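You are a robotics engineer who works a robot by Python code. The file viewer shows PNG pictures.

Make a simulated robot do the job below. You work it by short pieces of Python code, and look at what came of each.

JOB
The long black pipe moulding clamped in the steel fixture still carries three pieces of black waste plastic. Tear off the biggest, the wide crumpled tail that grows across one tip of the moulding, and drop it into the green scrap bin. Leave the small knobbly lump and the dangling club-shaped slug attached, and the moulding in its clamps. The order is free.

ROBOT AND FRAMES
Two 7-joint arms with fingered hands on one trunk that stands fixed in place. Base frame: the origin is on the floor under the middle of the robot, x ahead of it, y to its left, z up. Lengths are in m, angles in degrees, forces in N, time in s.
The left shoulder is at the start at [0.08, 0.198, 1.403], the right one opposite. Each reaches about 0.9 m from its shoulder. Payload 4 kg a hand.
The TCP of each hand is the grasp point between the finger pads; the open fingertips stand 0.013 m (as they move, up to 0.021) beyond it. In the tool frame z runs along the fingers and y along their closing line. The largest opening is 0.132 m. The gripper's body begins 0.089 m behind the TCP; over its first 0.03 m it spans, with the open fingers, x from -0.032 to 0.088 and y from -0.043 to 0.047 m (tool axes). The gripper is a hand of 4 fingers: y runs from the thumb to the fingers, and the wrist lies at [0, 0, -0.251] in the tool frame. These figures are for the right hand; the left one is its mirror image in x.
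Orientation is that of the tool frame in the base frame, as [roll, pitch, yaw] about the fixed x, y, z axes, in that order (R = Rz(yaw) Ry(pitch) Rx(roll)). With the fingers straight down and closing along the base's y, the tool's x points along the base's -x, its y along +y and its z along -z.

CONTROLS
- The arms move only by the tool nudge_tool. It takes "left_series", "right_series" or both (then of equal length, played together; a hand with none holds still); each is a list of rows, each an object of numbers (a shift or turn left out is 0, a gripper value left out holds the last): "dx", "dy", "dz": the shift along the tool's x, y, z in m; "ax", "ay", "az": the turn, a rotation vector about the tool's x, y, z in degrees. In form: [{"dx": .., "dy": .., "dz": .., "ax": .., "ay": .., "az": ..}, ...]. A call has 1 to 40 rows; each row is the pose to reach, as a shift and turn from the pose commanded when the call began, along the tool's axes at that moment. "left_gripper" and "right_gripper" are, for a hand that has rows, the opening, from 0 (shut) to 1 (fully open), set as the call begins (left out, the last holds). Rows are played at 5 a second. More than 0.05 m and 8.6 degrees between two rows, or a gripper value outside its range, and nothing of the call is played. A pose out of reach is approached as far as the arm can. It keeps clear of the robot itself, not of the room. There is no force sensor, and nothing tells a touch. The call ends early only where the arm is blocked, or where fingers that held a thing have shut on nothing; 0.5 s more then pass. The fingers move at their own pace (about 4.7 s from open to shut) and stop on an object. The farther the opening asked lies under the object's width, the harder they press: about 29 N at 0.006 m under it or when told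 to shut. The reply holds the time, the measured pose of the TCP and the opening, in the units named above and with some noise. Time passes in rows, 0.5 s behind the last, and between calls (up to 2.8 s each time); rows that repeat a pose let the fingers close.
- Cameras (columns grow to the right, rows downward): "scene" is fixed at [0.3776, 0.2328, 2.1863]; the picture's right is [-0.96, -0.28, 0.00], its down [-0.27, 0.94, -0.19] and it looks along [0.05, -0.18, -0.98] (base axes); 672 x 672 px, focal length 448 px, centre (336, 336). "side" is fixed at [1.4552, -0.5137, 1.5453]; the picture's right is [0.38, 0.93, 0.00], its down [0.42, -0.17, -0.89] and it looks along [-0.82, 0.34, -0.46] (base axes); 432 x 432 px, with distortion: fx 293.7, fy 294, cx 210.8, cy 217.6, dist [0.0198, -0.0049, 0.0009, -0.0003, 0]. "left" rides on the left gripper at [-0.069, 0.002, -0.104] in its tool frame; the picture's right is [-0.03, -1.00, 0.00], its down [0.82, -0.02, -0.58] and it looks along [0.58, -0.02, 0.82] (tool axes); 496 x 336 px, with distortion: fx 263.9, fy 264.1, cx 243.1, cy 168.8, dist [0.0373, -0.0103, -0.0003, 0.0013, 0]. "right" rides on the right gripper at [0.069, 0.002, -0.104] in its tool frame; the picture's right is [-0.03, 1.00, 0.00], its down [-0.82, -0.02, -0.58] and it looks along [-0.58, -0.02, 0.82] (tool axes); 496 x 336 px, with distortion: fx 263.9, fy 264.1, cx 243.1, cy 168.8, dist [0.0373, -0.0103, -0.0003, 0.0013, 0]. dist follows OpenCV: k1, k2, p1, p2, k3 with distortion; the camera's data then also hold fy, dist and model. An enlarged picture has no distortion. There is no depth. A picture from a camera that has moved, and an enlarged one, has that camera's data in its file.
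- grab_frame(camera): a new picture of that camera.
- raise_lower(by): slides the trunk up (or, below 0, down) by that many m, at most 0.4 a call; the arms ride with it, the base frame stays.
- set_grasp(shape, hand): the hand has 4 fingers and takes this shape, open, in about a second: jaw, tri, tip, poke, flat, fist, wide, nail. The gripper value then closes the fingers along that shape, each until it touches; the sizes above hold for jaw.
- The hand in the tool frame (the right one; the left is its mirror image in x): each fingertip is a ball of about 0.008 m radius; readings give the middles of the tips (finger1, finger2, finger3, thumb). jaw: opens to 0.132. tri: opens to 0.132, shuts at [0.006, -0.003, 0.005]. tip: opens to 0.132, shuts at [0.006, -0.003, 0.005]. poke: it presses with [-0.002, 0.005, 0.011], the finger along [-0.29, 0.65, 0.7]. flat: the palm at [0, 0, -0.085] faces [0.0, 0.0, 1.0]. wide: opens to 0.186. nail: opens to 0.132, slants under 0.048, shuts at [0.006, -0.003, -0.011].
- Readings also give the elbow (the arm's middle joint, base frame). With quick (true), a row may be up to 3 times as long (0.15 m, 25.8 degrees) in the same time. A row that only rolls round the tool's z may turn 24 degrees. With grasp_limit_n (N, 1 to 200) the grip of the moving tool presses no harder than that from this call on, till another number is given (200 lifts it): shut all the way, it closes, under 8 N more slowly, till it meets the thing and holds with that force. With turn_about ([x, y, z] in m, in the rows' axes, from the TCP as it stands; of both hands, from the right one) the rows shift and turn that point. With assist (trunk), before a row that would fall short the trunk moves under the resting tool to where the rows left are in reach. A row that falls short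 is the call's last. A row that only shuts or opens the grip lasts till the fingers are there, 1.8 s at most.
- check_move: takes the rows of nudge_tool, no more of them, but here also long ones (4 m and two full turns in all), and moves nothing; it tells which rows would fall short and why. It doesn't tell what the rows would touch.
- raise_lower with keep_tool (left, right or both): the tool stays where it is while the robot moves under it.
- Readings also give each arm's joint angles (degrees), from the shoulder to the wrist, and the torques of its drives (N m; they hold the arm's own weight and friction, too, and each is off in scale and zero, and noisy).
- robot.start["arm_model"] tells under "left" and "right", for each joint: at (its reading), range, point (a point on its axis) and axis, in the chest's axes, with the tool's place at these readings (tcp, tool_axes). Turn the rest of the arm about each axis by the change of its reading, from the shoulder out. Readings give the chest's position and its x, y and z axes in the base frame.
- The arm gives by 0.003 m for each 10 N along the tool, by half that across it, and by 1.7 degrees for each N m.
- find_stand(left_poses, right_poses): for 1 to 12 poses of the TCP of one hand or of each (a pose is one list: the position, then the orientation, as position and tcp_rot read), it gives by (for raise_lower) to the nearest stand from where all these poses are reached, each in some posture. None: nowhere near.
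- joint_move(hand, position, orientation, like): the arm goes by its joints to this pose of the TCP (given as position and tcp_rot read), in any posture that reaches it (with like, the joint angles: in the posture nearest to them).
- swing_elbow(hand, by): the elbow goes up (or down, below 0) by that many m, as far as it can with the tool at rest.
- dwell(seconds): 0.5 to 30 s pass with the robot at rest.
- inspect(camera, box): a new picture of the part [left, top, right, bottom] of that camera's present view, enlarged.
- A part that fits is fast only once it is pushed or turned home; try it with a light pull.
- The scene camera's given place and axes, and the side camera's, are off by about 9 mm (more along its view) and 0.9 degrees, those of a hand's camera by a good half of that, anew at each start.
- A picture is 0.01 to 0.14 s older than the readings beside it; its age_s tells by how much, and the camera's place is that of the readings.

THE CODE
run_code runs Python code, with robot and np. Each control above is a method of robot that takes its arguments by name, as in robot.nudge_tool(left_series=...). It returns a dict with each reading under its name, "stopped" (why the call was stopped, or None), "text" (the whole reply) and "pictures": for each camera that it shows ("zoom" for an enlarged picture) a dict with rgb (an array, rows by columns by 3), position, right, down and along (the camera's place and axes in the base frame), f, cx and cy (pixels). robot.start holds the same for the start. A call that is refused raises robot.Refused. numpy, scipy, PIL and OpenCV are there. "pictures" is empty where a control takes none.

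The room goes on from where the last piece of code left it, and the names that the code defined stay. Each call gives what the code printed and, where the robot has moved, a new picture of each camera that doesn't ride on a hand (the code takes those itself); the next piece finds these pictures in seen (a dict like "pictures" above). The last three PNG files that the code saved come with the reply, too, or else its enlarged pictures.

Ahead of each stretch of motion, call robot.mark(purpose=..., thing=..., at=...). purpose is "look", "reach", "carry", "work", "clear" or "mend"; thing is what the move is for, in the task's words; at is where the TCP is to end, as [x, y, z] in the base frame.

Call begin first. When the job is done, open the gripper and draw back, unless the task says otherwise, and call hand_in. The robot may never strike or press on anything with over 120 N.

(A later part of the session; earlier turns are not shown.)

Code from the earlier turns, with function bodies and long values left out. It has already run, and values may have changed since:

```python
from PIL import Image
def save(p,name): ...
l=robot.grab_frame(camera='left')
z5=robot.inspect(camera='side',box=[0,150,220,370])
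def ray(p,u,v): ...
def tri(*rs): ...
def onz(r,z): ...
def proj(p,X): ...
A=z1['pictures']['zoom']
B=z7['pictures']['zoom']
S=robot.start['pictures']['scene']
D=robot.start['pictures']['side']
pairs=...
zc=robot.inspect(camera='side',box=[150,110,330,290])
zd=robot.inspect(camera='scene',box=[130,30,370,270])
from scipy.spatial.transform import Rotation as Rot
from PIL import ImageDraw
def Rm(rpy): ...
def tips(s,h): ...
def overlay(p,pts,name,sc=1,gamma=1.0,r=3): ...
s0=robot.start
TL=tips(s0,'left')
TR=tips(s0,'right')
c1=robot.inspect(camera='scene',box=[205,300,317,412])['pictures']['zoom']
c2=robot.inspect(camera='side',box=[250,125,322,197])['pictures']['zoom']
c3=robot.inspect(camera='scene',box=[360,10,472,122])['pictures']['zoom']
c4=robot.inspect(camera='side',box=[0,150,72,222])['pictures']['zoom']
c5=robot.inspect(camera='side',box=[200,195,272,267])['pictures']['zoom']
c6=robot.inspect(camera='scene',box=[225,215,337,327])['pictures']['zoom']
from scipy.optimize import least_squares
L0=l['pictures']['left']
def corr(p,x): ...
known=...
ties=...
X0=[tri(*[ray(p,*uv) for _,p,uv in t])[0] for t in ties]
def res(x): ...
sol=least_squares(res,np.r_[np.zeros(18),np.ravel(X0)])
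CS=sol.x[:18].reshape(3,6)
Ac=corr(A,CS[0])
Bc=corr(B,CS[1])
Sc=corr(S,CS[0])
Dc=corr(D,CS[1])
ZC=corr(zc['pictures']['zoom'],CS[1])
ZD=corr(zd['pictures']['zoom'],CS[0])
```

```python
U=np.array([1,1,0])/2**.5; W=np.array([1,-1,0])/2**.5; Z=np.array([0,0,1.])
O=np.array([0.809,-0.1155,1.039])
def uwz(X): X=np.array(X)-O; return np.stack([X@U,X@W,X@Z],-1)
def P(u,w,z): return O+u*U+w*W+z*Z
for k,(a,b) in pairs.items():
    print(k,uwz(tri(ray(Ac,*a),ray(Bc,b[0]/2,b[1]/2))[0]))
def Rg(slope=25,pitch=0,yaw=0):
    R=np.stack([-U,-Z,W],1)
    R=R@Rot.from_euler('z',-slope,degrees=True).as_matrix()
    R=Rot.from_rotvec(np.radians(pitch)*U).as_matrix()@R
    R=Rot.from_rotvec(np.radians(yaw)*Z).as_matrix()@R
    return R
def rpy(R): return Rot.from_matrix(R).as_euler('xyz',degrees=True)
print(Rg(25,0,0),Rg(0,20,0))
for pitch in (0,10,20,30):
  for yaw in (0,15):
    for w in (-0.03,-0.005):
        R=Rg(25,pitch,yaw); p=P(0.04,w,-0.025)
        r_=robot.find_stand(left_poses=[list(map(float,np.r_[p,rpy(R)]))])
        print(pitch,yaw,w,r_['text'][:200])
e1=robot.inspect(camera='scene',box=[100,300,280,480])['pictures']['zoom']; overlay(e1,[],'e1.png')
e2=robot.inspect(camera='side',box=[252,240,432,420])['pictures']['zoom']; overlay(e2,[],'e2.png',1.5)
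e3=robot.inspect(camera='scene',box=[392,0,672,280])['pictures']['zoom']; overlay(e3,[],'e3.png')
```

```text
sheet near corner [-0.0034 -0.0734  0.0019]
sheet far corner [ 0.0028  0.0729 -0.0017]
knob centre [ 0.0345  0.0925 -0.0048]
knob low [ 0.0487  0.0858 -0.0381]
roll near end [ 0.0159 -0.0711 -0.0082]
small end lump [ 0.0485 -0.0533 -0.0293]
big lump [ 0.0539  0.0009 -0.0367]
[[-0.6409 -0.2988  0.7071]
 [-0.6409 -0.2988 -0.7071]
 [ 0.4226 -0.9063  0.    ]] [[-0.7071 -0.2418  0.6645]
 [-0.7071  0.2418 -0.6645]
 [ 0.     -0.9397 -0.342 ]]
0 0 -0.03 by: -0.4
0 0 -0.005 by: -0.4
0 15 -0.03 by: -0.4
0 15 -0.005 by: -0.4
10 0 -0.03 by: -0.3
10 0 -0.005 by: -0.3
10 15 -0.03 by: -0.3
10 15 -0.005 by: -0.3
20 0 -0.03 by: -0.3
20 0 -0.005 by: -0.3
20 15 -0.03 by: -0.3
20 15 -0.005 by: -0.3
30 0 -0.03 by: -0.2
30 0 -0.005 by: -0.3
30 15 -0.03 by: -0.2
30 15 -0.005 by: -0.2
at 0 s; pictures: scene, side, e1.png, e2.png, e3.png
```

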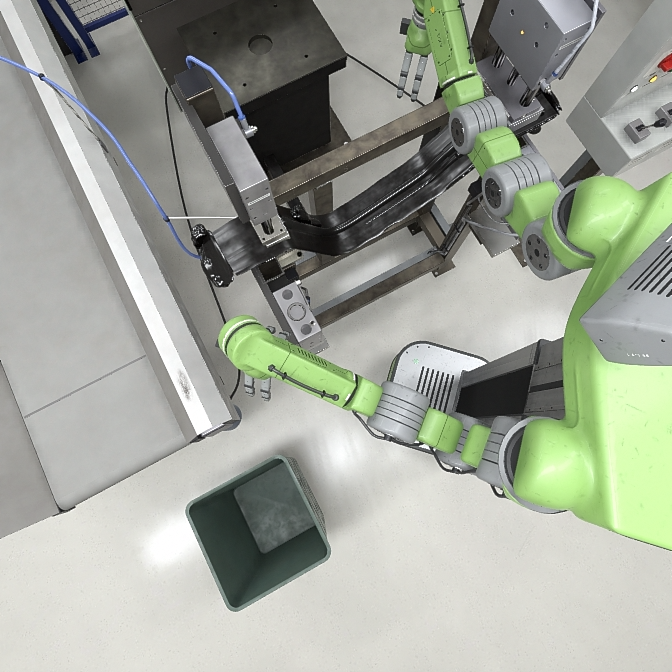

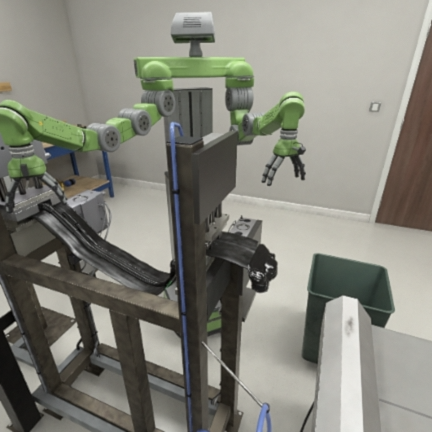

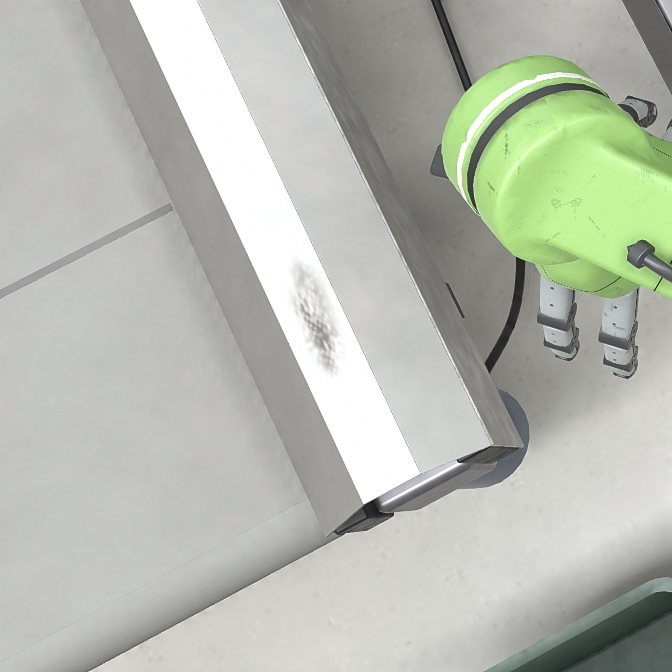

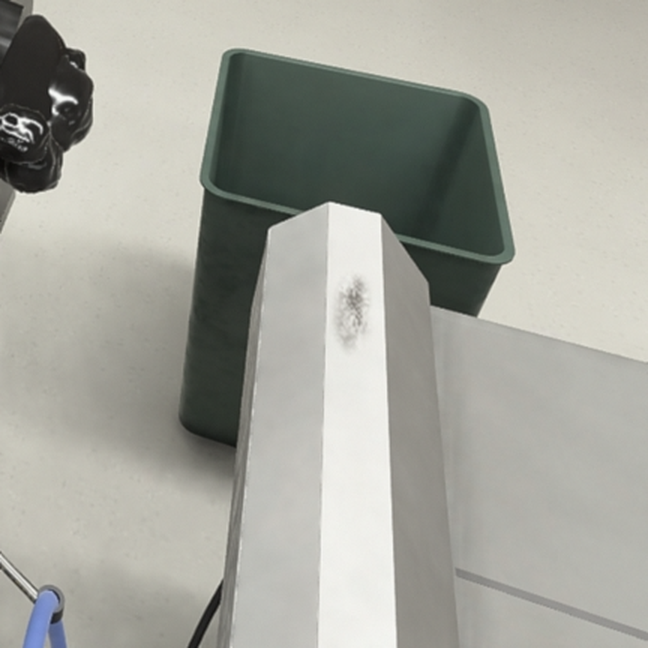

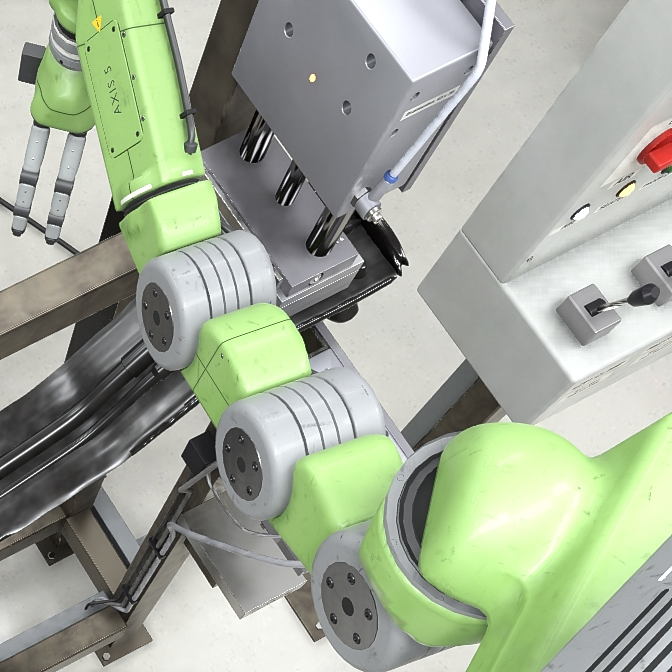

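```python
AM=robot.start['arm_model']
def fk(h,q,chest=None,axes=None):
    m=AM[h]; R=np.eye(3); t=np.zeros(3); pts=[];axs=[]
    for i in range(7):
        p=R@np.array(m['point'][i])+t; a=R@np.array(m['axis'][i]); a/=np.linalg.norm(a)
        pts.append(p);axs.append(a)
        Ri=Rot.from_rotvec(a*np.radians(q[i]-m['at'][i])).as_matrix()
        R=Ri@R; t=Ri@(t-p)+p
    tcp=R@np.array(m['tcp'])+t; Rt=R@np.array(m['tool_axes']).T
    C=np.array(s0['chest position'] if chest is None else chest); Ax=np.array(s0['chest axes'] if axes is None else axes).T
    return Ax@tcp+C,Ax@Rt,np.array(pts)@Ax.T+C,np.array(axs)@Ax.T
print(fk('left',s0['left_joint angles'])[:3]); print(fk('right',s0['right_joint angles'])[:3])
def ik(h,p,R,q0,dz=0,wq=1e-5):
    ch=np.array(s0['chest position'])+[0,0,dz]; rg=np.array(AM[h]['range'])
    def f(q):
        t,Rt,_,_=fk(h,q,ch)
        return np.r_[t-p,0.2*Rot.from_matrix(Rt@R.T).as_rotvec(),wq*(q-q0)]
    s=least_squares(f,np.clip(q0,rg[:,0]+3.1,rg[:,1]-3.1),bounds=(rg[:,0]+3,rg[:,1]-3))
    return s.x,np.linalg.norm(s.fun[:6])
qL=np.array(s0['left_joint angles']);qR=np.array(s0['right_joint angles'])
for pitch in (10,20,30,40):
  for yaw in (0,15):
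    R=Rg(25,pitch,yaw); p=P(0.04,-0.02,-0.025)
    for dz in (0,-0.1,-0.15,-0.2,-0.25,-0.3):
        q,e=ik('left',p,R,qL,dz)
        wr=p-0.251*R[:,2]; d=np.linalg.norm(wr-[0.08,0.198,1.403+dz])
        print(pitch,yaw,dz,np.round(q),round(e,4),round(d,3))
E1=corr(e1,CS[0]);E2=corr(e2,CS[1]);E3=corr(e3,CS[0]);C4=corr(c4,CS[1])
for a,b in [((420,473),(330,202)),((364,503),(381,213)),((492,446),(268,229))]:
    X,e=tri(ray(E1,*a),ray(E2,b[0]/1.5,b[1]/1.5)); print('rail',X,uwz(X),e)
for a,b in [((318,246),(350,340)),((287,197),(208,395))]:
    X,e=tri(ray(E3,*a),ray(C4,b[0]/1.5,b[1]/1.5)); print('rclamp',X,uwz(X),e)
```

```text
(array([0.5694, 0.1432, 1.1661]), array([[-1.    , -0.0008,  0.0009],
       [-0.0008,  1.    , -0.001 ],
       [-0.0009, -0.001 , -1.    ]]), array([[0.0802, 0.1973, 1.5034],
       [0.0803, 0.1973, 1.4034],
       [0.1268, 0.1922, 1.2421],
       [0.2806, 0.1752, 1.3167],
       [0.3836, 0.1639, 1.3269],
       [0.5691, 0.1434, 1.4175],
       [0.5691, 0.1434, 1.3475]]))
(array([ 0.4513, -0.6897,  1.1658]), array([[-1.    , -0.0001,  0.0015],
       [-0.0001,  1.    , -0.0018],
       [-0.0015, -0.0018, -1.    ]]), array([[ 0.0803, -0.1977,  1.5035],
       [ 0.0803, -0.1977,  1.4034],
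       [ 0.175 , -0.3234,  1.3446],
       [ 0.2768, -0.4582,  1.3136],
       [ 0.339 , -0.5408,  1.3248],
       [ 0.4509, -0.6892,  1.4171],
       [ 0.451 , -0.6894,  1.3471]]))
10 0 0 [-11.  59. -12.  19. 115. -38.  98.] 0.0196 0.672
10 0 -0.1 [-10.  44.  28.   5. 102. -40. 116.] 0.0 0.627
10 0 -0.15 [-10.  38.  41.   5.  92. -41. 129.] 0.0 0.609
10 0 -0.2 [-23.  48. -12.  80. 161.  48.  13.] 0.0943 0.595
10 0 -0.25 [-22.  53. -12.  85. 161.  61.   5.] 0.0912 0.584
10 0 -0.3 [-21.  58. -12.  86. 161.  71.  -1.] 0.0871 0.578
10 15 0 [-16.  58. -12.  18. 142. -24.  71.] 0.0011 0.649
10 15 -0.1 [-16.  30.  45.   5.  94. -16. 116.] 0.0001 0.602
10 15 -0.15 [-21.  25.  55.   5. 161.   2.  42.] 0.0364 0.583
10 15 -0.2 [-21.  23.  63.   5. 161.  10.  37.] 0.0404 0.568
10 15 -0.25 [-22.  51. -12.  83. 161.  51.  14.] 0.043 0.557
10 15 -0.3 [-21.  55. -12.  85. 161.  60.   9.] 0.04 0.551
20 0 0 [-11.  63. -12.  19.  93. -35. 117.] 0.01 0.66
20 0 -0.1 [-23.  48. -12.  69. 161.  46.  10.] 0.0909 0.62
20 0 -0.15 [-22.  51. -12.  76. 161.  61.   1.] 0.0874 0.605
20 0 -0.2 [-21.  55. -12.  79. 161.  71.  -5.] 0.0826 0.595
20 0 -0.25 [-20.  60. -12.  80. 161.  79.  -9.] 0.0774 0.588
20 0 -0.3 [-19.  65. -12.  80. 161.  85. -12.] 0.0722 0.586
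20 15 0 [-16.  47.  17.   5.  98. -15. 110.] 0.0001 0.637
20 15 -0.1 [-22.  29.  49.   5. 161.  14.  34.] 0.0403 0.596
20 15 -0.15 [-22.  49. -12.  74. 161.  51.  13.] 0.0418 0.581
20 15 -0.2 [-21.  53. -12.  78. 161.  60.   7.] 0.0383 0.57
20 15 -0.25 [-21.  57. -12.  81. 161.  68.   3.] 0.0341 0.563
20 15 -0.3 [-20.  62. -12.  81. 161.  75.  -0.] 0.0296 0.56
30 0 0 [-12.  66. -12.  19.  70. -37. 140.] 0.0073 0.656
30 0 -0.1 [-21.  55. -12.  67. 161.  66.  -6.] 0.0785 0.623
30 0 -0.15 [-20.  58. -12.  70. 161.  76. -11.] 0.0726 0.612
30 0 -0.2 [-19.  62. -12.  72. 161.  83. -15.] 0.0665 0.604
30 0 -0.25 [-19.  67. -12.  73. 161.  89. -18.] 0.0607 0.601
30 0 -0.3 [-18.  72. -12.  71. 161.  94. -21.] 0.0555 0.602
30 15 0 [-16.  80. -23.   5.  80. -14. 125.] 0.0017 0.635
30 15 -0.1 [-21.  53. -12.  66. 161.  57.   8.] 0.0375 0.601
30 15 -0.15 [-21.  55. -12.  71. 161.  66.   3.] 0.0328 0.589
30 15 -0.2 [-20.  59. -12.  73. 161.  74.  -2.] 0.0275 0.582
30 15 -0.25 [-19.  63. -12.  74. 161.  80.  -5.] 0.0222 0.578
30 15 -0.3 [-19.  69. -12.  73. 161.  85.  -8.] 0.0172 0.579
40 0 0 [-22.  59. -12.  44. 161.  53.  -1.] 0.0762 0.662
40 0 -0.1 [-20.  62. -12.  59. 161.  76. -15.] 0.0631 0.635
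40 0 -0.15 [-19.  65. -12.  61. 161.  84. -19.] 0.0561 0.627
40 0 -0.2 [-18.  69. -12.  62. 161.  90. -22.] 0.0496 0.623
40 0 -0.25 [-18.  74. -12.  62. 161.  95. -24.] 0.0439 0.622
40 0 -0.3 [-17.  79. -12.  60. 161.  98. -26.] 0.0395 0.626
40 15 0 [-22.  59. -12.  40. 161.  44.  14.] 0.0385 0.644
40 15 -0.1 [-20.  60. -12.  58. 161.  68.   0.] 0.028 0.616
40 15 -0.15 [-20.  63. -12.  62. 161.  76.  -4.] 0.0218 0.608
40 15 -0.2 [-19.  67. -12.  63. 161.  83.  -8.] 0.0157 0.603
40 15 -0.25 [-18.  71. -12.  63. 161.  88. -10.] 0.0102 0.603
40 15 -0.3 [-18.  77. -12.  61. 161.  92. -12.] 0.0056 0.607
rail [0.7773 0.3542 0.6877] [ 0.3097 -0.3545 -0.3513] [0.0010402981180133743, 0.001040298118013059]
rail [0.815  0.3922 0.6893] [ 0.3632 -0.3548 -0.3497] [0.0011804759614814368, 0.0011804759614812367]
rail [0.7373 0.316  0.6259] [ 0.2545 -0.3558 -0.4131] [0.0033662724501522384, 0.0033662724501522423]
rclamp [ 0.1504 -0.7277  1.1117] [-0.8986 -0.0328  0.0727] [0.0004172000947471907, 0.00041720009474714785]
rclamp [ 0.1973 -0.7783  1.1118] [-0.9012  0.0361  0.0728] [0.0011473027129789966, 0.0011473027129789309]
at 0 s; pictures: none, as the robot has not moved
```

```python
qg0=np.array([-10,44,28,20,100,-40,116.])
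for dz in (-0.16,-0.23,-0.3):
    R=Rg(28,8,0); p=P(0.042,-0.015,-0.028)
    q,e=ik('left',p,R,qg0,dz); print(dz,np.round(q),e)
    for ang in (-60,-30,30,60):
        Rb=Rot.from_rotvec(W*np.radians(ang)).as_matrix()
        pp=O+Rb@(p-O)
        q2,e=ik('left',pp,Rb@R,q,dz); print('   bend',ang,uwz(pp),np.round(q2),round(e,4))
for dz in (-0.12,-0.15,-0.17,-0.2):
    q,e=ik('right',np.array(s0['right_position']),Rm(s0['right_tcp_rot']),qR,dz)
    print('right',dz,np.round(q),e, uwz(fk('right',q,np.array(s0['chest position'])+[0,0,dz])[2][1:5]).round(3).tolist())
R=Rg(28,8,0); pg=P(0.042,-0.015,-0.028)
ppre=pg-0.14*R[:,2]+0.01*U
p1=ppre+[0,0,0.23]
q1,e=ik('left',p1,R,np.array([-3,20,60,20,100,-50,116.]),0); print(p1,rpy(R),q1,e)
for t in np.linspace(0,1,11):
    tcp,Rt,pts,_=fk('left',qL+(q1-qL)*t)
    print(round(t,1),tcp,uwz(tcp),Rt[:,2],Rt[:,0])
```

```text
-0.16 [-10.  40.  36.   9.  94. -41. 131.] 2.239164110317324e-06
   bend -60 [-0.0032 -0.015  -0.0504] [-11.  44.  26.   5. 118. -49. 169.] 0.0128
   bend -30 [ 0.0224 -0.015  -0.0452] [-10.  42.  33.   5. 103. -45. 153.] 0.0
   bend 30 [ 0.0504 -0.015  -0.0032] [-10.  35.  38.  18.  83. -37. 112.] 0.0
   bend 60 [ 0.0452 -0.015   0.0224] [-12.  32.  37.  29.  75. -33.  91.] 0.0
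-0.23 [-10.  38.  49.   5.  84. -43. 144.] 4.118134013434208e-06
   bend -60 [-0.0032 -0.015  -0.0504] [-12.  38.  39.   5. 118. -46. 169.] 0.0342
   bend -30 [ 0.0224 -0.015  -0.0452] [-10.  38.  47.   5.  91. -46. 168.] 0.0
   bend 30 [ 0.0504 -0.015  -0.0032] [-10.  35.  49.  14.  74. -40. 124.] 0.0
   bend 60 [ 0.0452 -0.015   0.0224] [-12.  32.  49.  24.  66. -37. 103.] 0.0
-0.3 [-10.  41.  55.   5.  76. -46. 157.] 5.209585715094359e-06
   bend -60 [-0.0032 -0.015  -0.0504] [-13.  35.  48.   5. 117. -42. 169.] 0.053
   bend -30 [ 0.0224 -0.015  -0.0452] [-10.  40.  50.   5.  93. -47. 169.] 0.0182
   bend 30 [ 0.0504 -0.015  -0.0032] [-10.  39.  54.  13.  67. -44. 137.] 0.0
   bend 60 [ 0.0452 -0.015   0.0224] [-12.  36.  53.  23.  59. -42. 114.] 0.0
right -0.12 [ 53.  82.  12.  23. 109. 161. -34.] 3.490133078552849e-06 [[-0.573, -0.457, 0.244], [-0.596, -0.292, 0.222], [-0.619, -0.129, 0.269], [-0.633, -0.026, 0.281]]
right -0.15 [ 53.  91.   5.  22. 109. 161. -34.] 2.2848137138970886e-06 [[-0.573, -0.457, 0.214], [-0.597, -0.291, 0.217], [-0.619, -0.129, 0.269], [-0.633, -0.026, 0.281]]
right -0.17 [ 53. 101.  -8.  24. 110. 159. -33.] 1.4231036390374209e-05 [[-0.573, -0.457, 0.194], [-0.596, -0.294, 0.226], [-0.619, -0.129, 0.271], [-0.633, -0.027, 0.283]]
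right -0.2 [ 53. 109. -12.  19. 116. 153. -27.] 0.004931964814358494 [[-0.573, -0.457, 0.164], [-0.595, -0.3, 0.219], [-0.618, -0.139, 0.275], [-0.632, -0.036, 0.285]]
[0.7371 0.0299 1.2605] [ -99.044   -27.7039 -130.7678] [  1.0133   2.3639  88.3285  10.0988  85.0153 -57.831  155.0673] 3.722431983609368e-06
0.0 [0.5694 0.1432 1.1661] [ 0.0135 -0.3524  0.1271] [ 0.0009 -0.001  -1.    ] [-1.     -0.0008 -0.0009]
0.1 [0.608  0.2276 1.1693] [ 0.1005 -0.3847  0.1303] [ 0.1509  0.31   -0.9387] [-0.9117 -0.3235 -0.2534]
0.2 [0.6512 0.2951 1.1997] [ 0.1787 -0.4019  0.1607] [ 0.3205  0.5535 -0.7687] [-0.6445 -0.4673 -0.6052]
0.3 [0.6956 0.3361 1.2488] [ 0.2391 -0.3995  0.2098] [ 0.4966  0.6915 -0.5246] [-0.2507 -0.4644 -0.8494]
0.4 [0.7376 0.3453 1.3049] [ 0.2753 -0.3763  0.2659] [ 0.6647  0.7029 -0.2531] [ 0.1473 -0.4554 -0.878 ]
0.5 [0.7733 0.3225 1.3551] [ 0.2845 -0.335   0.3161] [ 0.8093  0.5874 -0.0046] [ 0.4    -0.5567 -0.7281]
0.6 [0.7987 0.2731 1.3881] [ 0.2675 -0.2821  0.3491] [0.914  0.3658 0.1755] [ 0.402  -0.7586 -0.5128]
0.7 [0.8099 0.2066 1.3959] [ 0.2284 -0.2272  0.3569] [0.964  0.0762 0.255 ] [ 0.1559 -0.9382 -0.309 ]
0.8 [0.8039 0.1354 1.3751] [ 0.1738 -0.181   0.3361] [ 0.9474 -0.2319  0.2205] [-0.2135 -0.9714 -0.1041]
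0.9 [0.7795 0.0726 1.3276] [ 0.1121 -0.1538  0.2886] [ 0.8587 -0.5062  0.08  ] [-0.5124 -0.8446  0.1552]
1.0 [0.7371 0.0299 1.2605] [ 0.052  -0.1536  0.2215] [ 0.7002 -0.7002 -0.1392] [-0.5782 -0.6705  0.4649]
at 0 s; pictures: none, as the robot has not moved
```

```python
C5=corr(c5,CS[1]);C6=corr(c6,CS[0]);L0c=corr(L0,CS[2])
for n,uv in dict(plate_out=(750,305),plate_in=(690,296),block_in=(480,267)).items():
    print(n,uwz(onz(ray(C5,uv[0]/2,uv[1]/2),0.9975)))
print('nipple',uwz(tri(ray(C5,249,123),ray(C6,522,642))[0]))
print('tube',[uwz(onz(ray(C6,*uv),1.02)) for uv in [(228,414),(180,318),(358,348)]])
corner=onz(ray(C5,375,152.5),0.9975)
def boxd(X):
    x=uwz(X); lo=np.array([-0.135,-0.305,-0.3]);hi=np.array([-0.045,-0.03,-0.041])
    return np.linalg.norm(np.maximum(0,np.maximum(lo-x,x-hi)),axis=-1)
def clr(q,dz):
    t,Rt,pts,_=fk('left',q,np.array(s0['chest position'])+[0,0,dz])
    seg=lambda a,b: a+np.linspace(0,1,20)[:,None]*(b-a)
    return [round(float(boxd(seg(pts[i],pts[j])).min()),3) for i,j in((3,4),(4,5),(5,6))],round(pts[3][2],3)
for pitch in (8,14,20):
  for dz in (-0.12,-0.16,-0.23):
    R=Rg(28,pitch,0); p=P(0.042,-0.02,-0.028)
    q,e=ik('left',p,R,qg0,dz); 
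    wr=p-0.251*R[:,2]; d=np.linalg.norm(wr-[0.08,0.198,1.403+dz])
    print(pitch,dz,np.round(q),round(e,4),clr(q,dz),round(d,3))
```

```text
plate_out [-0.0421 -0.3029 -0.0415]
plate_in [-0.0621 -0.3019 -0.0415]
block_in [-0.1333 -0.2964 -0.0415]
nipple [-0.1214 -0.2748 -0.0212]
tube [array([-0.054 , -0.1193, -0.019 ]), array([-0.055 , -0.0684, -0.019 ]), array([-0.1195, -0.1195, -0.019 ])]
8 -0.12 [ -9.  41.  27.  13.  99. -41. 125.] 0.0 ([0.153, 0.078, 0.095], np.float64(1.128)) 0.623
8 -0.16 [ -9.  38.  39.   9.  93. -41. 132.] 0.0 ([0.147, 0.073, 0.095], np.float64(1.106)) 0.609
8 -0.23 [ -9.  37.  51.   5.  84. -43. 144.] 0.0 ([0.138, 0.067, 0.095], np.float64(1.068)) 0.59
14 -0.12 [-10.  42.  35.   5.  89. -41. 133.] 0.0 ([0.164, 0.098, 0.104], np.float64(1.154)) 0.618
14 -0.16 [-10.  39.  43.   5.  82. -43. 143.] 0.0 ([0.154, 0.091, 0.104], np.float64(1.125)) 0.605
14 -0.23 [-10.  39.  52.   5.  73. -47. 157.] 0.0 ([0.138, 0.081, 0.104], np.float64(1.079)) 0.589
20 -0.12 [-10.  43.  36.   5.  75. -43. 147.] 0.0 ([0.17, 0.116, 0.115], np.float64(1.164)) 0.616
20 -0.16 [-10.  41.  43.   6.  70. -46. 155.] 0.0 ([0.157, 0.109, 0.115], np.float64(1.135)) 0.605
20 -0.23 [-10.  42.  50.   5.  64. -51. 167.] 0.0 ([0.14, 0.097, 0.115], np.float64(1.092)) 0.592
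at 0 s; pictures: none, as the robot has not moved
```

```python
from scipy.spatial.transform import Slerp
def rows(p0,R0,poses):
    out=[]
    for p,R in poses:
        d=R0.T@(p-p0); a=Rot.from_matrix(R0.T@R).as_rotvec(degrees=True)
        out.append(dict(zip(('dx','dy','dz','ax','ay','az'),map(float,np.r_[d,a]))))
    return out
def line(p0,R0,p1,R1,n,ease=True):
    s=Slerp([0,1],Rot.from_matrix([R0,R1])); ts=np.arange(1,n+1)/n
    if ease: ts=0.5*ts+0.5*(1-np.cos(np.pi*ts))/2
    return [(p0+(p1-p0)*t,s(min(t,1)).as_matrix()) for t in ts]
pc=np.array(s0['left_position']);Rc=Rm(s0['left_tcp_rot'])
RG=Rg(28,14,0); pg=P(0.042,-0.02,-0.028)
ppre=pg-0.125*RG[:,2]+0.008*U
p1=ppre+[0,0,0.16]
q1,e=ik('left',p1,RG,np.array([-3,20,70,15,90,-50,130.]),0); print(p1,rpy(RG),q1,e)
print(ik('left',ppre,RG,q1,-0.16),clr(q1,-0.16))
print(robot.check_move(left_series=rows(pc,Rc,line(pc,Rc,p1,RG,16)))['text'])
```

```text
[0.7445 0.0198 1.2012] [-105.7687  -27.0988 -127.6702] [ -0.6052   5.6729  84.1907   5.0204  81.0333 -55.9434 152.9435] 2.248679334668906e-06
(array([ -0.6053,   5.6599,  84.1533,   5.0995,  81.0129, -55.957 ,
       152.9836]), np.float64(3.1933687314614317e-09)) ([0.244, 0.161, 0.129], np.float64(1.112))
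left hand would fall short: row 9, 10, 11, 12, 13, 14, 15, 16 (row 9: joint 5 at its end (1 is at the shoulder); short by 0.016 m and 7.0 degrees; another posture of the arm reaches the last pose; with assist the robot looks for a place from which the rows are in reach)
left fingertips at the last pose, as now bent (base frame): [[0.721, 0.016, 1.129], [0.701, -0.01, 1.146], [0.772, 0.017, 1.273], [0.792, 0.043, 1.256]]
at 0 s; pictures: scene, side
```

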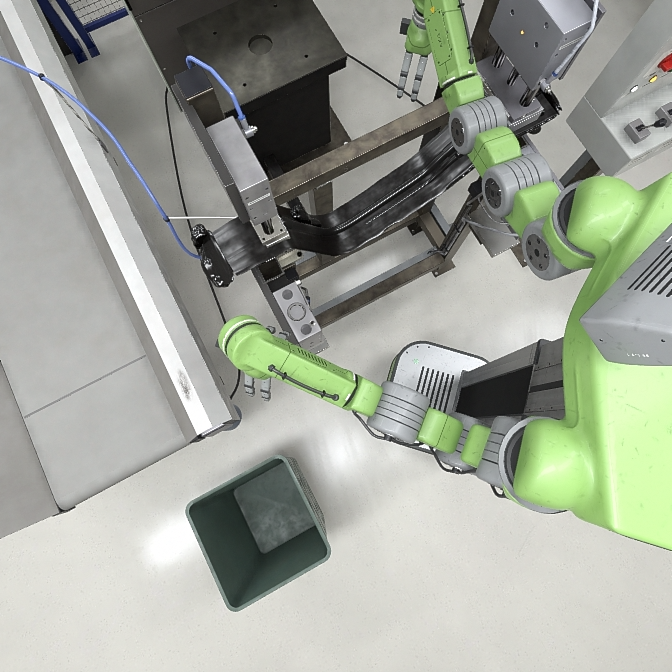

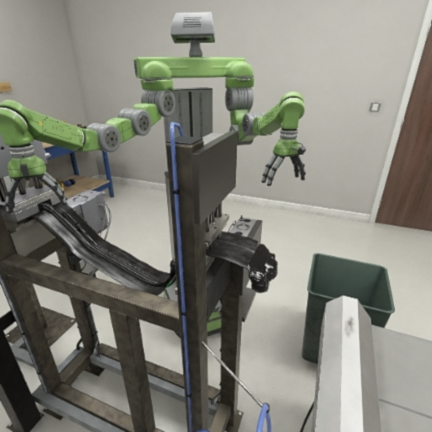

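```python
def fl(a): return [float(x) for x in a]
robot.mark(purpose='reach',thing='wide crumpled tail',at=fl(pg))
try:
    st=robot.joint_move(hand='left',position=fl(p1),orientation=fl(rpy(RG)),like=[-1,6,76,18,90,-53,142])
    print(st['text'])
    h1=robot.grab_frame(camera='left')['pictures']['left']; overlay(h1,[pg,O,P(0,-0.073,0),P(0,0.073,0)],'h1.png',2,0.7)
except robot.Refused as e: print('refused',e)
```

```text
clock: 6.6
left_position: [0.7447, 0.0199, 1.2017]
left_tcp_rot: [-106.1, -27.1, -127.6]
left_opening: 0.132
left_shape: jaw
left_fingertips: [[-0.0184, 0.0737, 0.0053], [0.0184, 0.0745, 0.0051], [0.0182, -0.0733, 0.0053], [-0.0181, -0.0734, 0.0047]]
left_joint angles: [-0.4, 4.0, 82.7, 11.1, 79.2, -57.6, 156.9]
left_joint torques: [-2.35, 15.1, 11.94, 5.49, 0.69, 0.38, 0.15]
left_elbow: [0.2616, 0.1968, 1.2599]
right_position: [0.4539, -0.6912, 1.1644]
right_tcp_rot: [179.9, -0.1, 180.0]
right_opening: 0.1318
right_shape: jaw
right_fingertips: [[0.0184, 0.0745, 0.0052], [-0.0186, 0.0744, 0.0054], [-0.018, -0.074, 0.0049], [0.018, -0.0741, 0.0051]]
right_joint angles: [53.0, 68.9, 0.1, 47.3, 111.7, 157.6, -31.4]
right_joint torques: [0.1, 20.67, 12.81, 5.82, 0.0, 0.02, -0.02]
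right_elbow: [0.2759, -0.4601, 1.3142]
trunk travel left (down, up): [-0.813, 0.027]
chest position: [0.0046, -0.002, 1.4001]
chest axes: [[1.0, 0.0, -0.0028], [0.0, 1.0, 0.0017], [0.0028, -0.0017, 1.0]]
at 7 s; pictures: scene, side, h1.png
```

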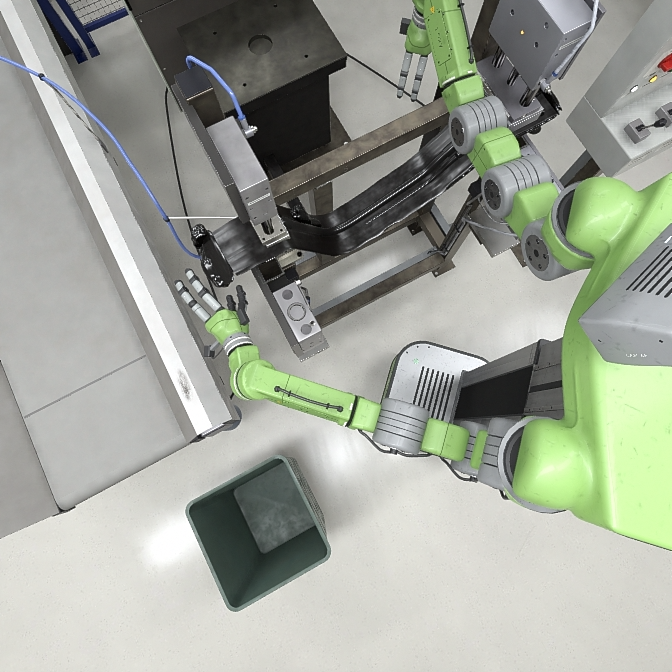

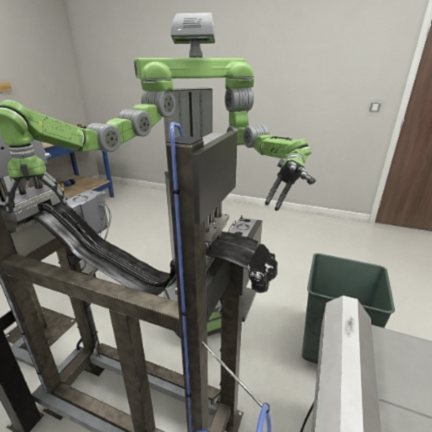

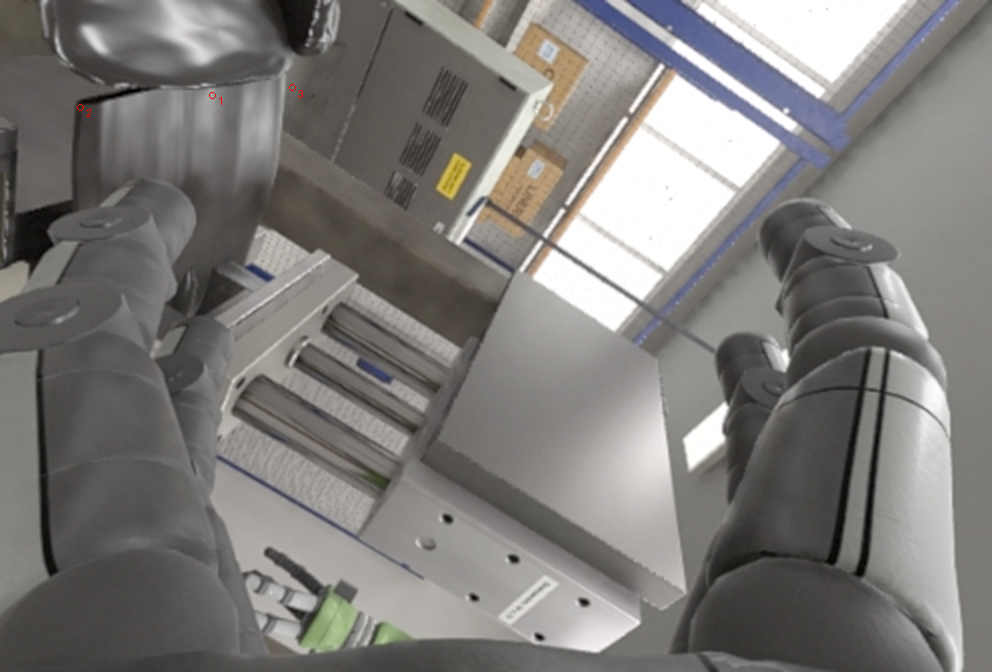

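```python
robot.mark(purpose='reach',thing='wide crumpled tail',at=fl(pg))
st=robot.raise_lower(by=-0.155,keep_tool='right'); print(st['text'])
h2=robot.grab_frame(camera='left')['pictures']['left']; overlay(corr(h2,np.zeros(6)),[pg,O,P(0,-0.073,0),P(0,0.073,0)],'h2.png',2,0.7)
h2z=robot.inspect(camera='left',box=[130,0,370,163])['pictures']['zoom']; overlay(h2z,[],'h2z.png',2,0.6)
```

```text
clock: 9.1
left_position: [0.7441, 0.021, 1.1502]
left_tcp_rot: [-106.1, -27.1, -127.6]
left_opening: 0.132
left_shape: jaw
left_fingertips: [[-0.0184, 0.0737, 0.0053], [0.0184, 0.0745, 0.0051], [0.0182, -0.0733, 0.0053], [-0.0181, -0.0734, 0.0047]]
left_joint angles: [-0.4, 3.6, 77.3, 16.7, 79.3, -57.5, 156.7]
left_joint torques: [-1.78, 15.45, 12.34, 4.8, 0.69, 0.38, 0.06]
left_elbow: [0.2626, 0.1943, 1.207]
right_position: [0.4552, -0.6911, 1.1632]
right_tcp_rot: [179.9, -0.1, 180.0]
right_opening: 0.1318
right_shape: jaw
right_fingertips: [[0.0184, 0.0745, 0.0052], [-0.0186, 0.0744, 0.0054], [-0.018, -0.074, 0.0049], [0.018, -0.0741, 0.0051]]
right_joint angles: [53.0, 71.6, 3.3, 43.5, 104.5, 165.3, -38.6]
right_joint torques: [0.23, 21.31, 13.13, 6.04, 0.11, 0.02, 0.02]
right_elbow: [0.2786, -0.4609, 1.3046]
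right hand out of reach, approached as far as the arm can: row 1
trunk travel left (down, up): [-0.776, 0.064]
chest position: [0.0041, -0.0019, 1.3659]
chest axes: [[1.0, 0.0, -0.0028], [0.0, 1.0, 0.0018], [0.0028, -0.0018, 1.0]]
at 9 s; pictures: scene, side, h2.png, h2z.png
```

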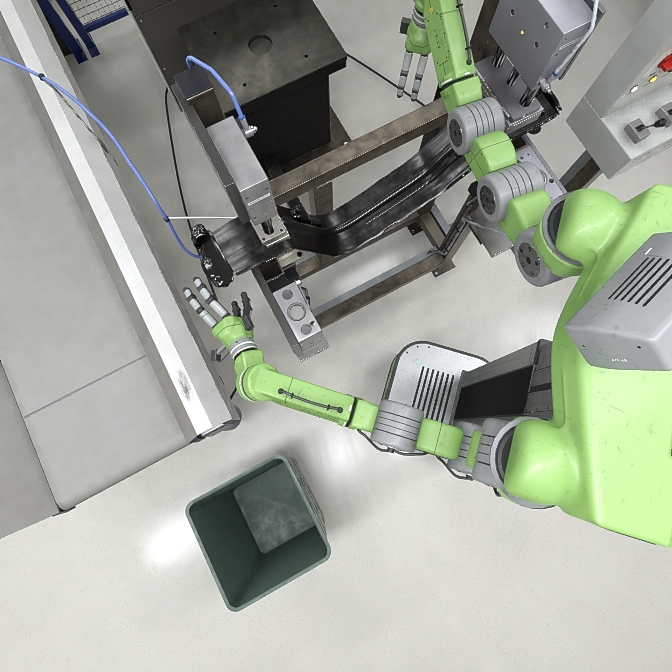

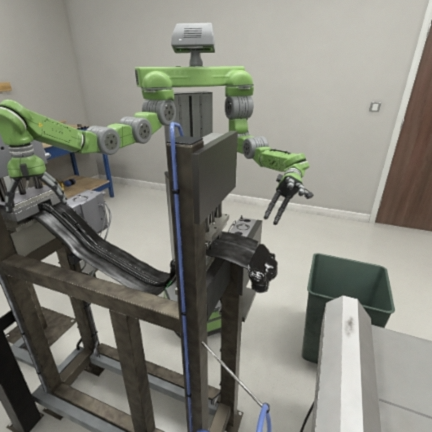

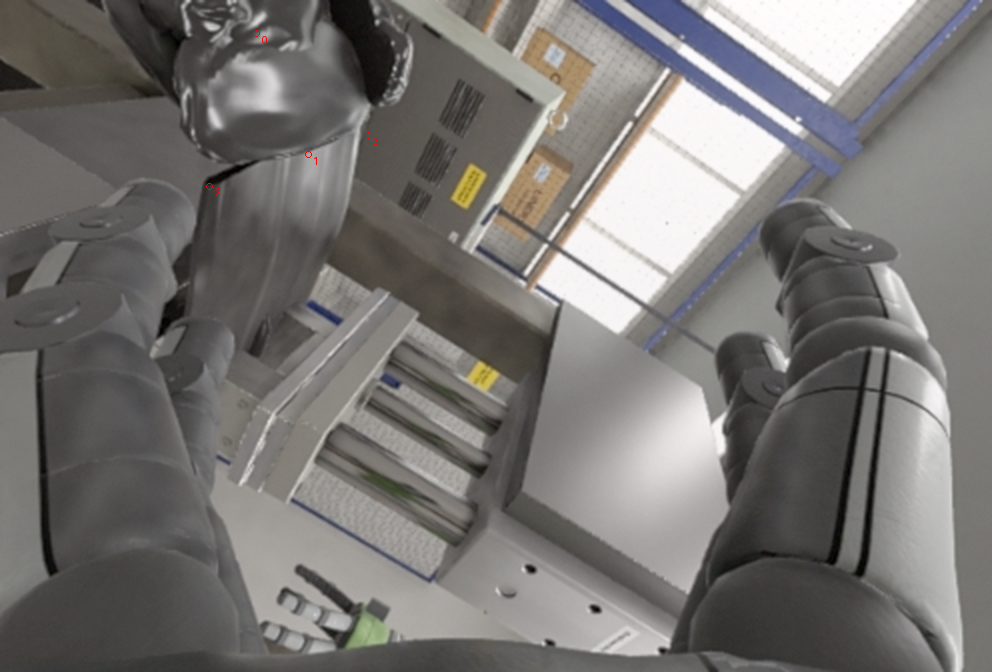

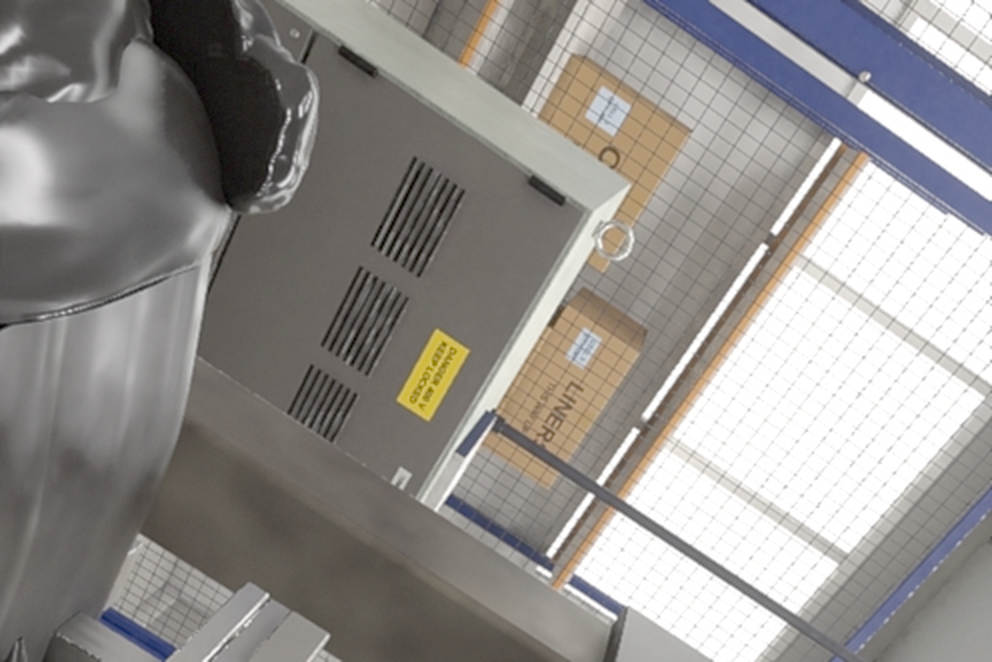

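```python
def onw(r,w):
    o,d=r; return o+d*(w-(o-O)@W)/(d@W)
Z5=corr(z5['pictures']['zoom'],CS[1])
for uv in [(66,135),(95,160),(125,190),(145,206),(200,243),(250,271),(300,285)]:
    X=onw(ray(Z5,*uv),0.075); print('far edge',uwz(X),X[2].round(3),proj(Sc,X))
TRn=tips(st,'right'); print(uwz(TRn))
g1=corr(robot.inspect(camera='scene',box=[350,40,510,200])['pictures']['zoom'],CS[0]); overlay(g1,np.r_[TRn,TRn-[0,0,0.13]],'g1.png')
g2=corr(robot.inspect(camera='side',box=[0,150,160,310])['pictures']['zoom'],CS[1]); overlay(g2,np.r_[TRn,TRn-[0,0,0.13]],'g2.png',2)
g3=robot.grab_frame(camera='right')['pictures']['right']; overlay(g3,np.r_[TRn,TRn-[0,0,0.13]],'g3.png',2)
```

```text
far edge [-0.8244  0.075  -0.0009] 1.038 [[471.7248 102.6196]]
far edge [-0.7638  0.075  -0.043 ] 0.996 [[450.0636 121.3165]]
far edge [-0.7044  0.075  -0.0965] 0.943 [[429.1836 141.1568]]
far edge [-0.6618  0.075  -0.1224] 0.917 [[415.7146 152.2139]]
far edge [-0.5417  0.075  -0.1754] 0.864 [[380.5331 178.2342]]
far edge [-0.4335  0.075  -0.208 ] 0.831 [[350.6376 198.1519]]
far edge [-0.3258  0.075  -0.2053] 0.834 [[321.3704 212.4358]]
[[-0.6175  0.0911  0.1192]
 [-0.5914  0.1174  0.1189]
 [-0.6968  0.2219  0.1191]
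 [-0.7223  0.1965  0.119 ]]
at 9 s; pictures: g1.png, g2.png, g3.png
```

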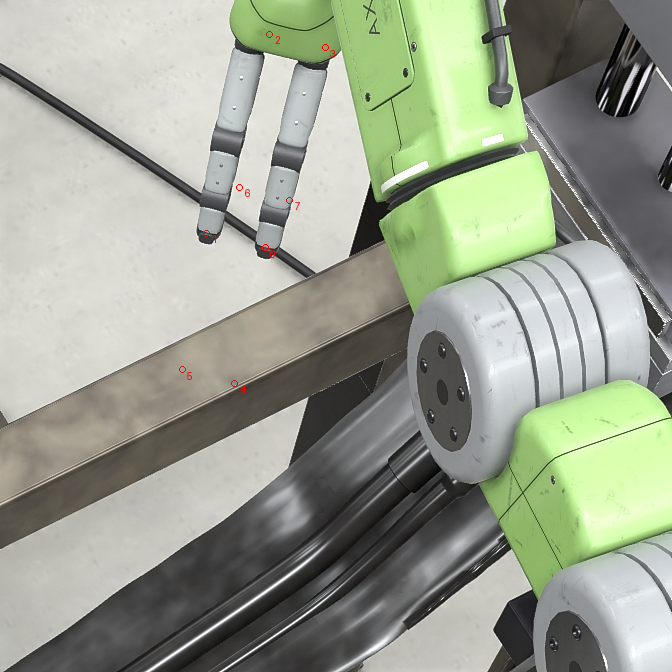

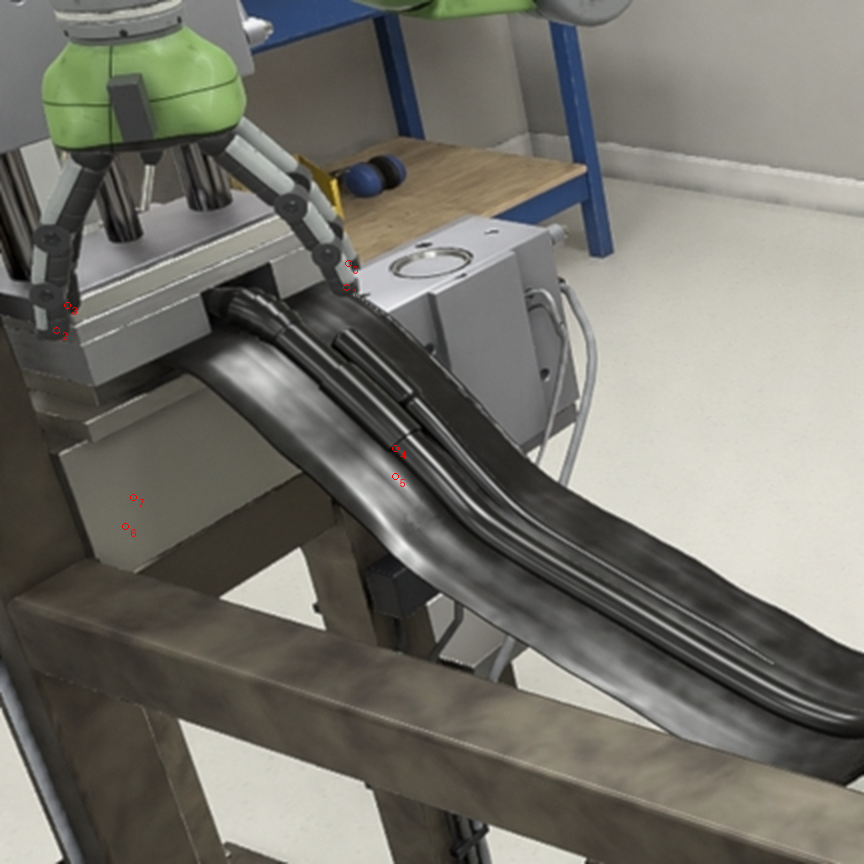

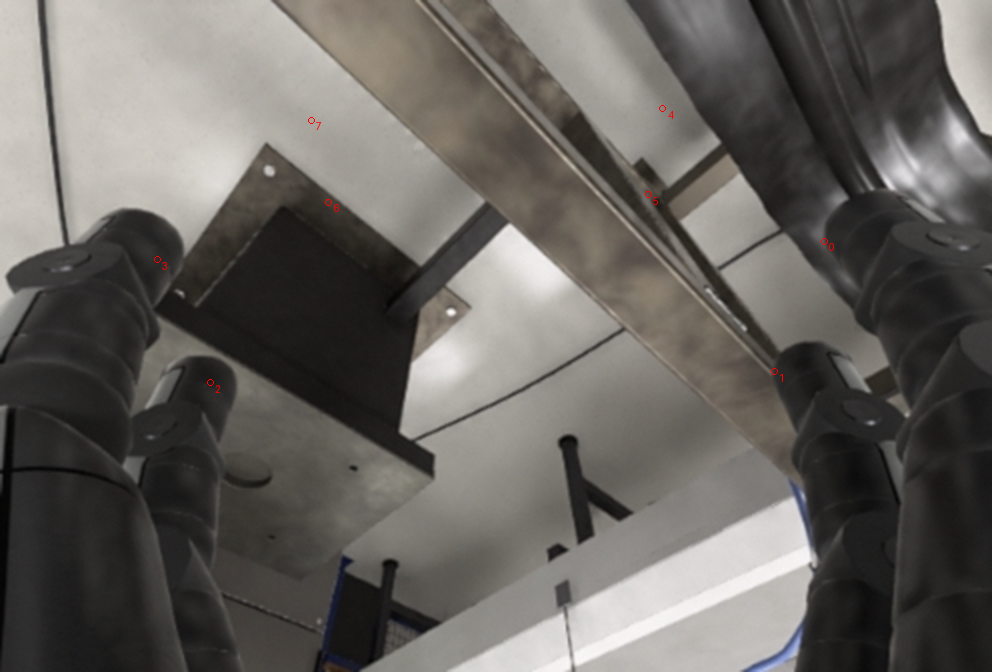

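```python
def tri2d(r1,r2):
    (o1,d1),(o2,d2)=r1,r2
    f=lambda v: np.array([v@W,v@Z])
    t=np.linalg.solve(np.stack([f(d1),-f(d2)],1),f(o2-o1)); return o1+t[0]*d1
Xb=tri2d(ray(g1,200,340),ray(g2,300/2,697/2)); print('beam',uwz(Xb),Xb)
assert Xb[2]<0.97
robot.mark(purpose='reach',thing='wide crumpled tail',at=fl(pg))
st=robot.raise_lower(by=-0.115); print(st['text'])
h3=robot.grab_frame(camera='left')['pictures']['left']; overlay(h3,[pg,O,P(0,-0.073,0),P(0,0.073,0)],'h3.png',2,0.7)
h3z=robot.inspect(camera='left',box=[130,20,390,196])['pictures']['zoom']; overlay(h3z,[],'h3z.png',2,0.6)
```

```text
beam [-0.6704  0.2014 -0.1303] [ 0.4774 -0.732   0.9087]
clock: 11.1
left_position: [0.7437, 0.0202, 1.0355]
left_tcp_rot: [-106.0, -27.1, -127.6]
left_opening: 0.132
left_shape: jaw
left_fingertips: [[-0.0184, 0.0737, 0.0053], [0.0184, 0.0745, 0.0051], [0.0182, -0.0733, 0.0053], [-0.0181, -0.0734, 0.0047]]
left_joint angles: [-0.4, 3.6, 77.0, 17.1, 79.3, -57.5, 156.7]
left_joint torques: [-2.06, 15.49, 12.68, 5.08, 0.68, 0.54, -0.01]
left_elbow: [0.261, 0.1968, 1.0906]
right_position: [0.4541, -0.692, 1.0494]
right_tcp_rot: [179.9, -0.1, 180.0]
right_opening: 0.1318
right_shape: jaw
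right_fingertips: [[0.0184, 0.0745, 0.0052], [-0.0186, 0.0744, 0.0054], [-0.018, -0.074, 0.0049], [0.018, -0.0741, 0.0051]]
right_joint angles: [53.0, 72.3, 1.4, 44.8, 104.2, 165.7, -38.9]
right_joint torques: [-0.03, 21.03, 12.98, 6.02, 0.21, -0.21, 0.03]
right_elbow: [0.279, -0.462, 1.1886]
trunk travel left (down, up): [-0.661, 0.179]
chest position: [0.0042, -0.0015, 1.254]
chest axes: [[1.0, 0.0, -0.0026], [0.0, 1.0, 0.0017], [0.0026, -0.0017, 1.0]]
at 11 s; pictures: scene, side, h3.png, h3z.png
```

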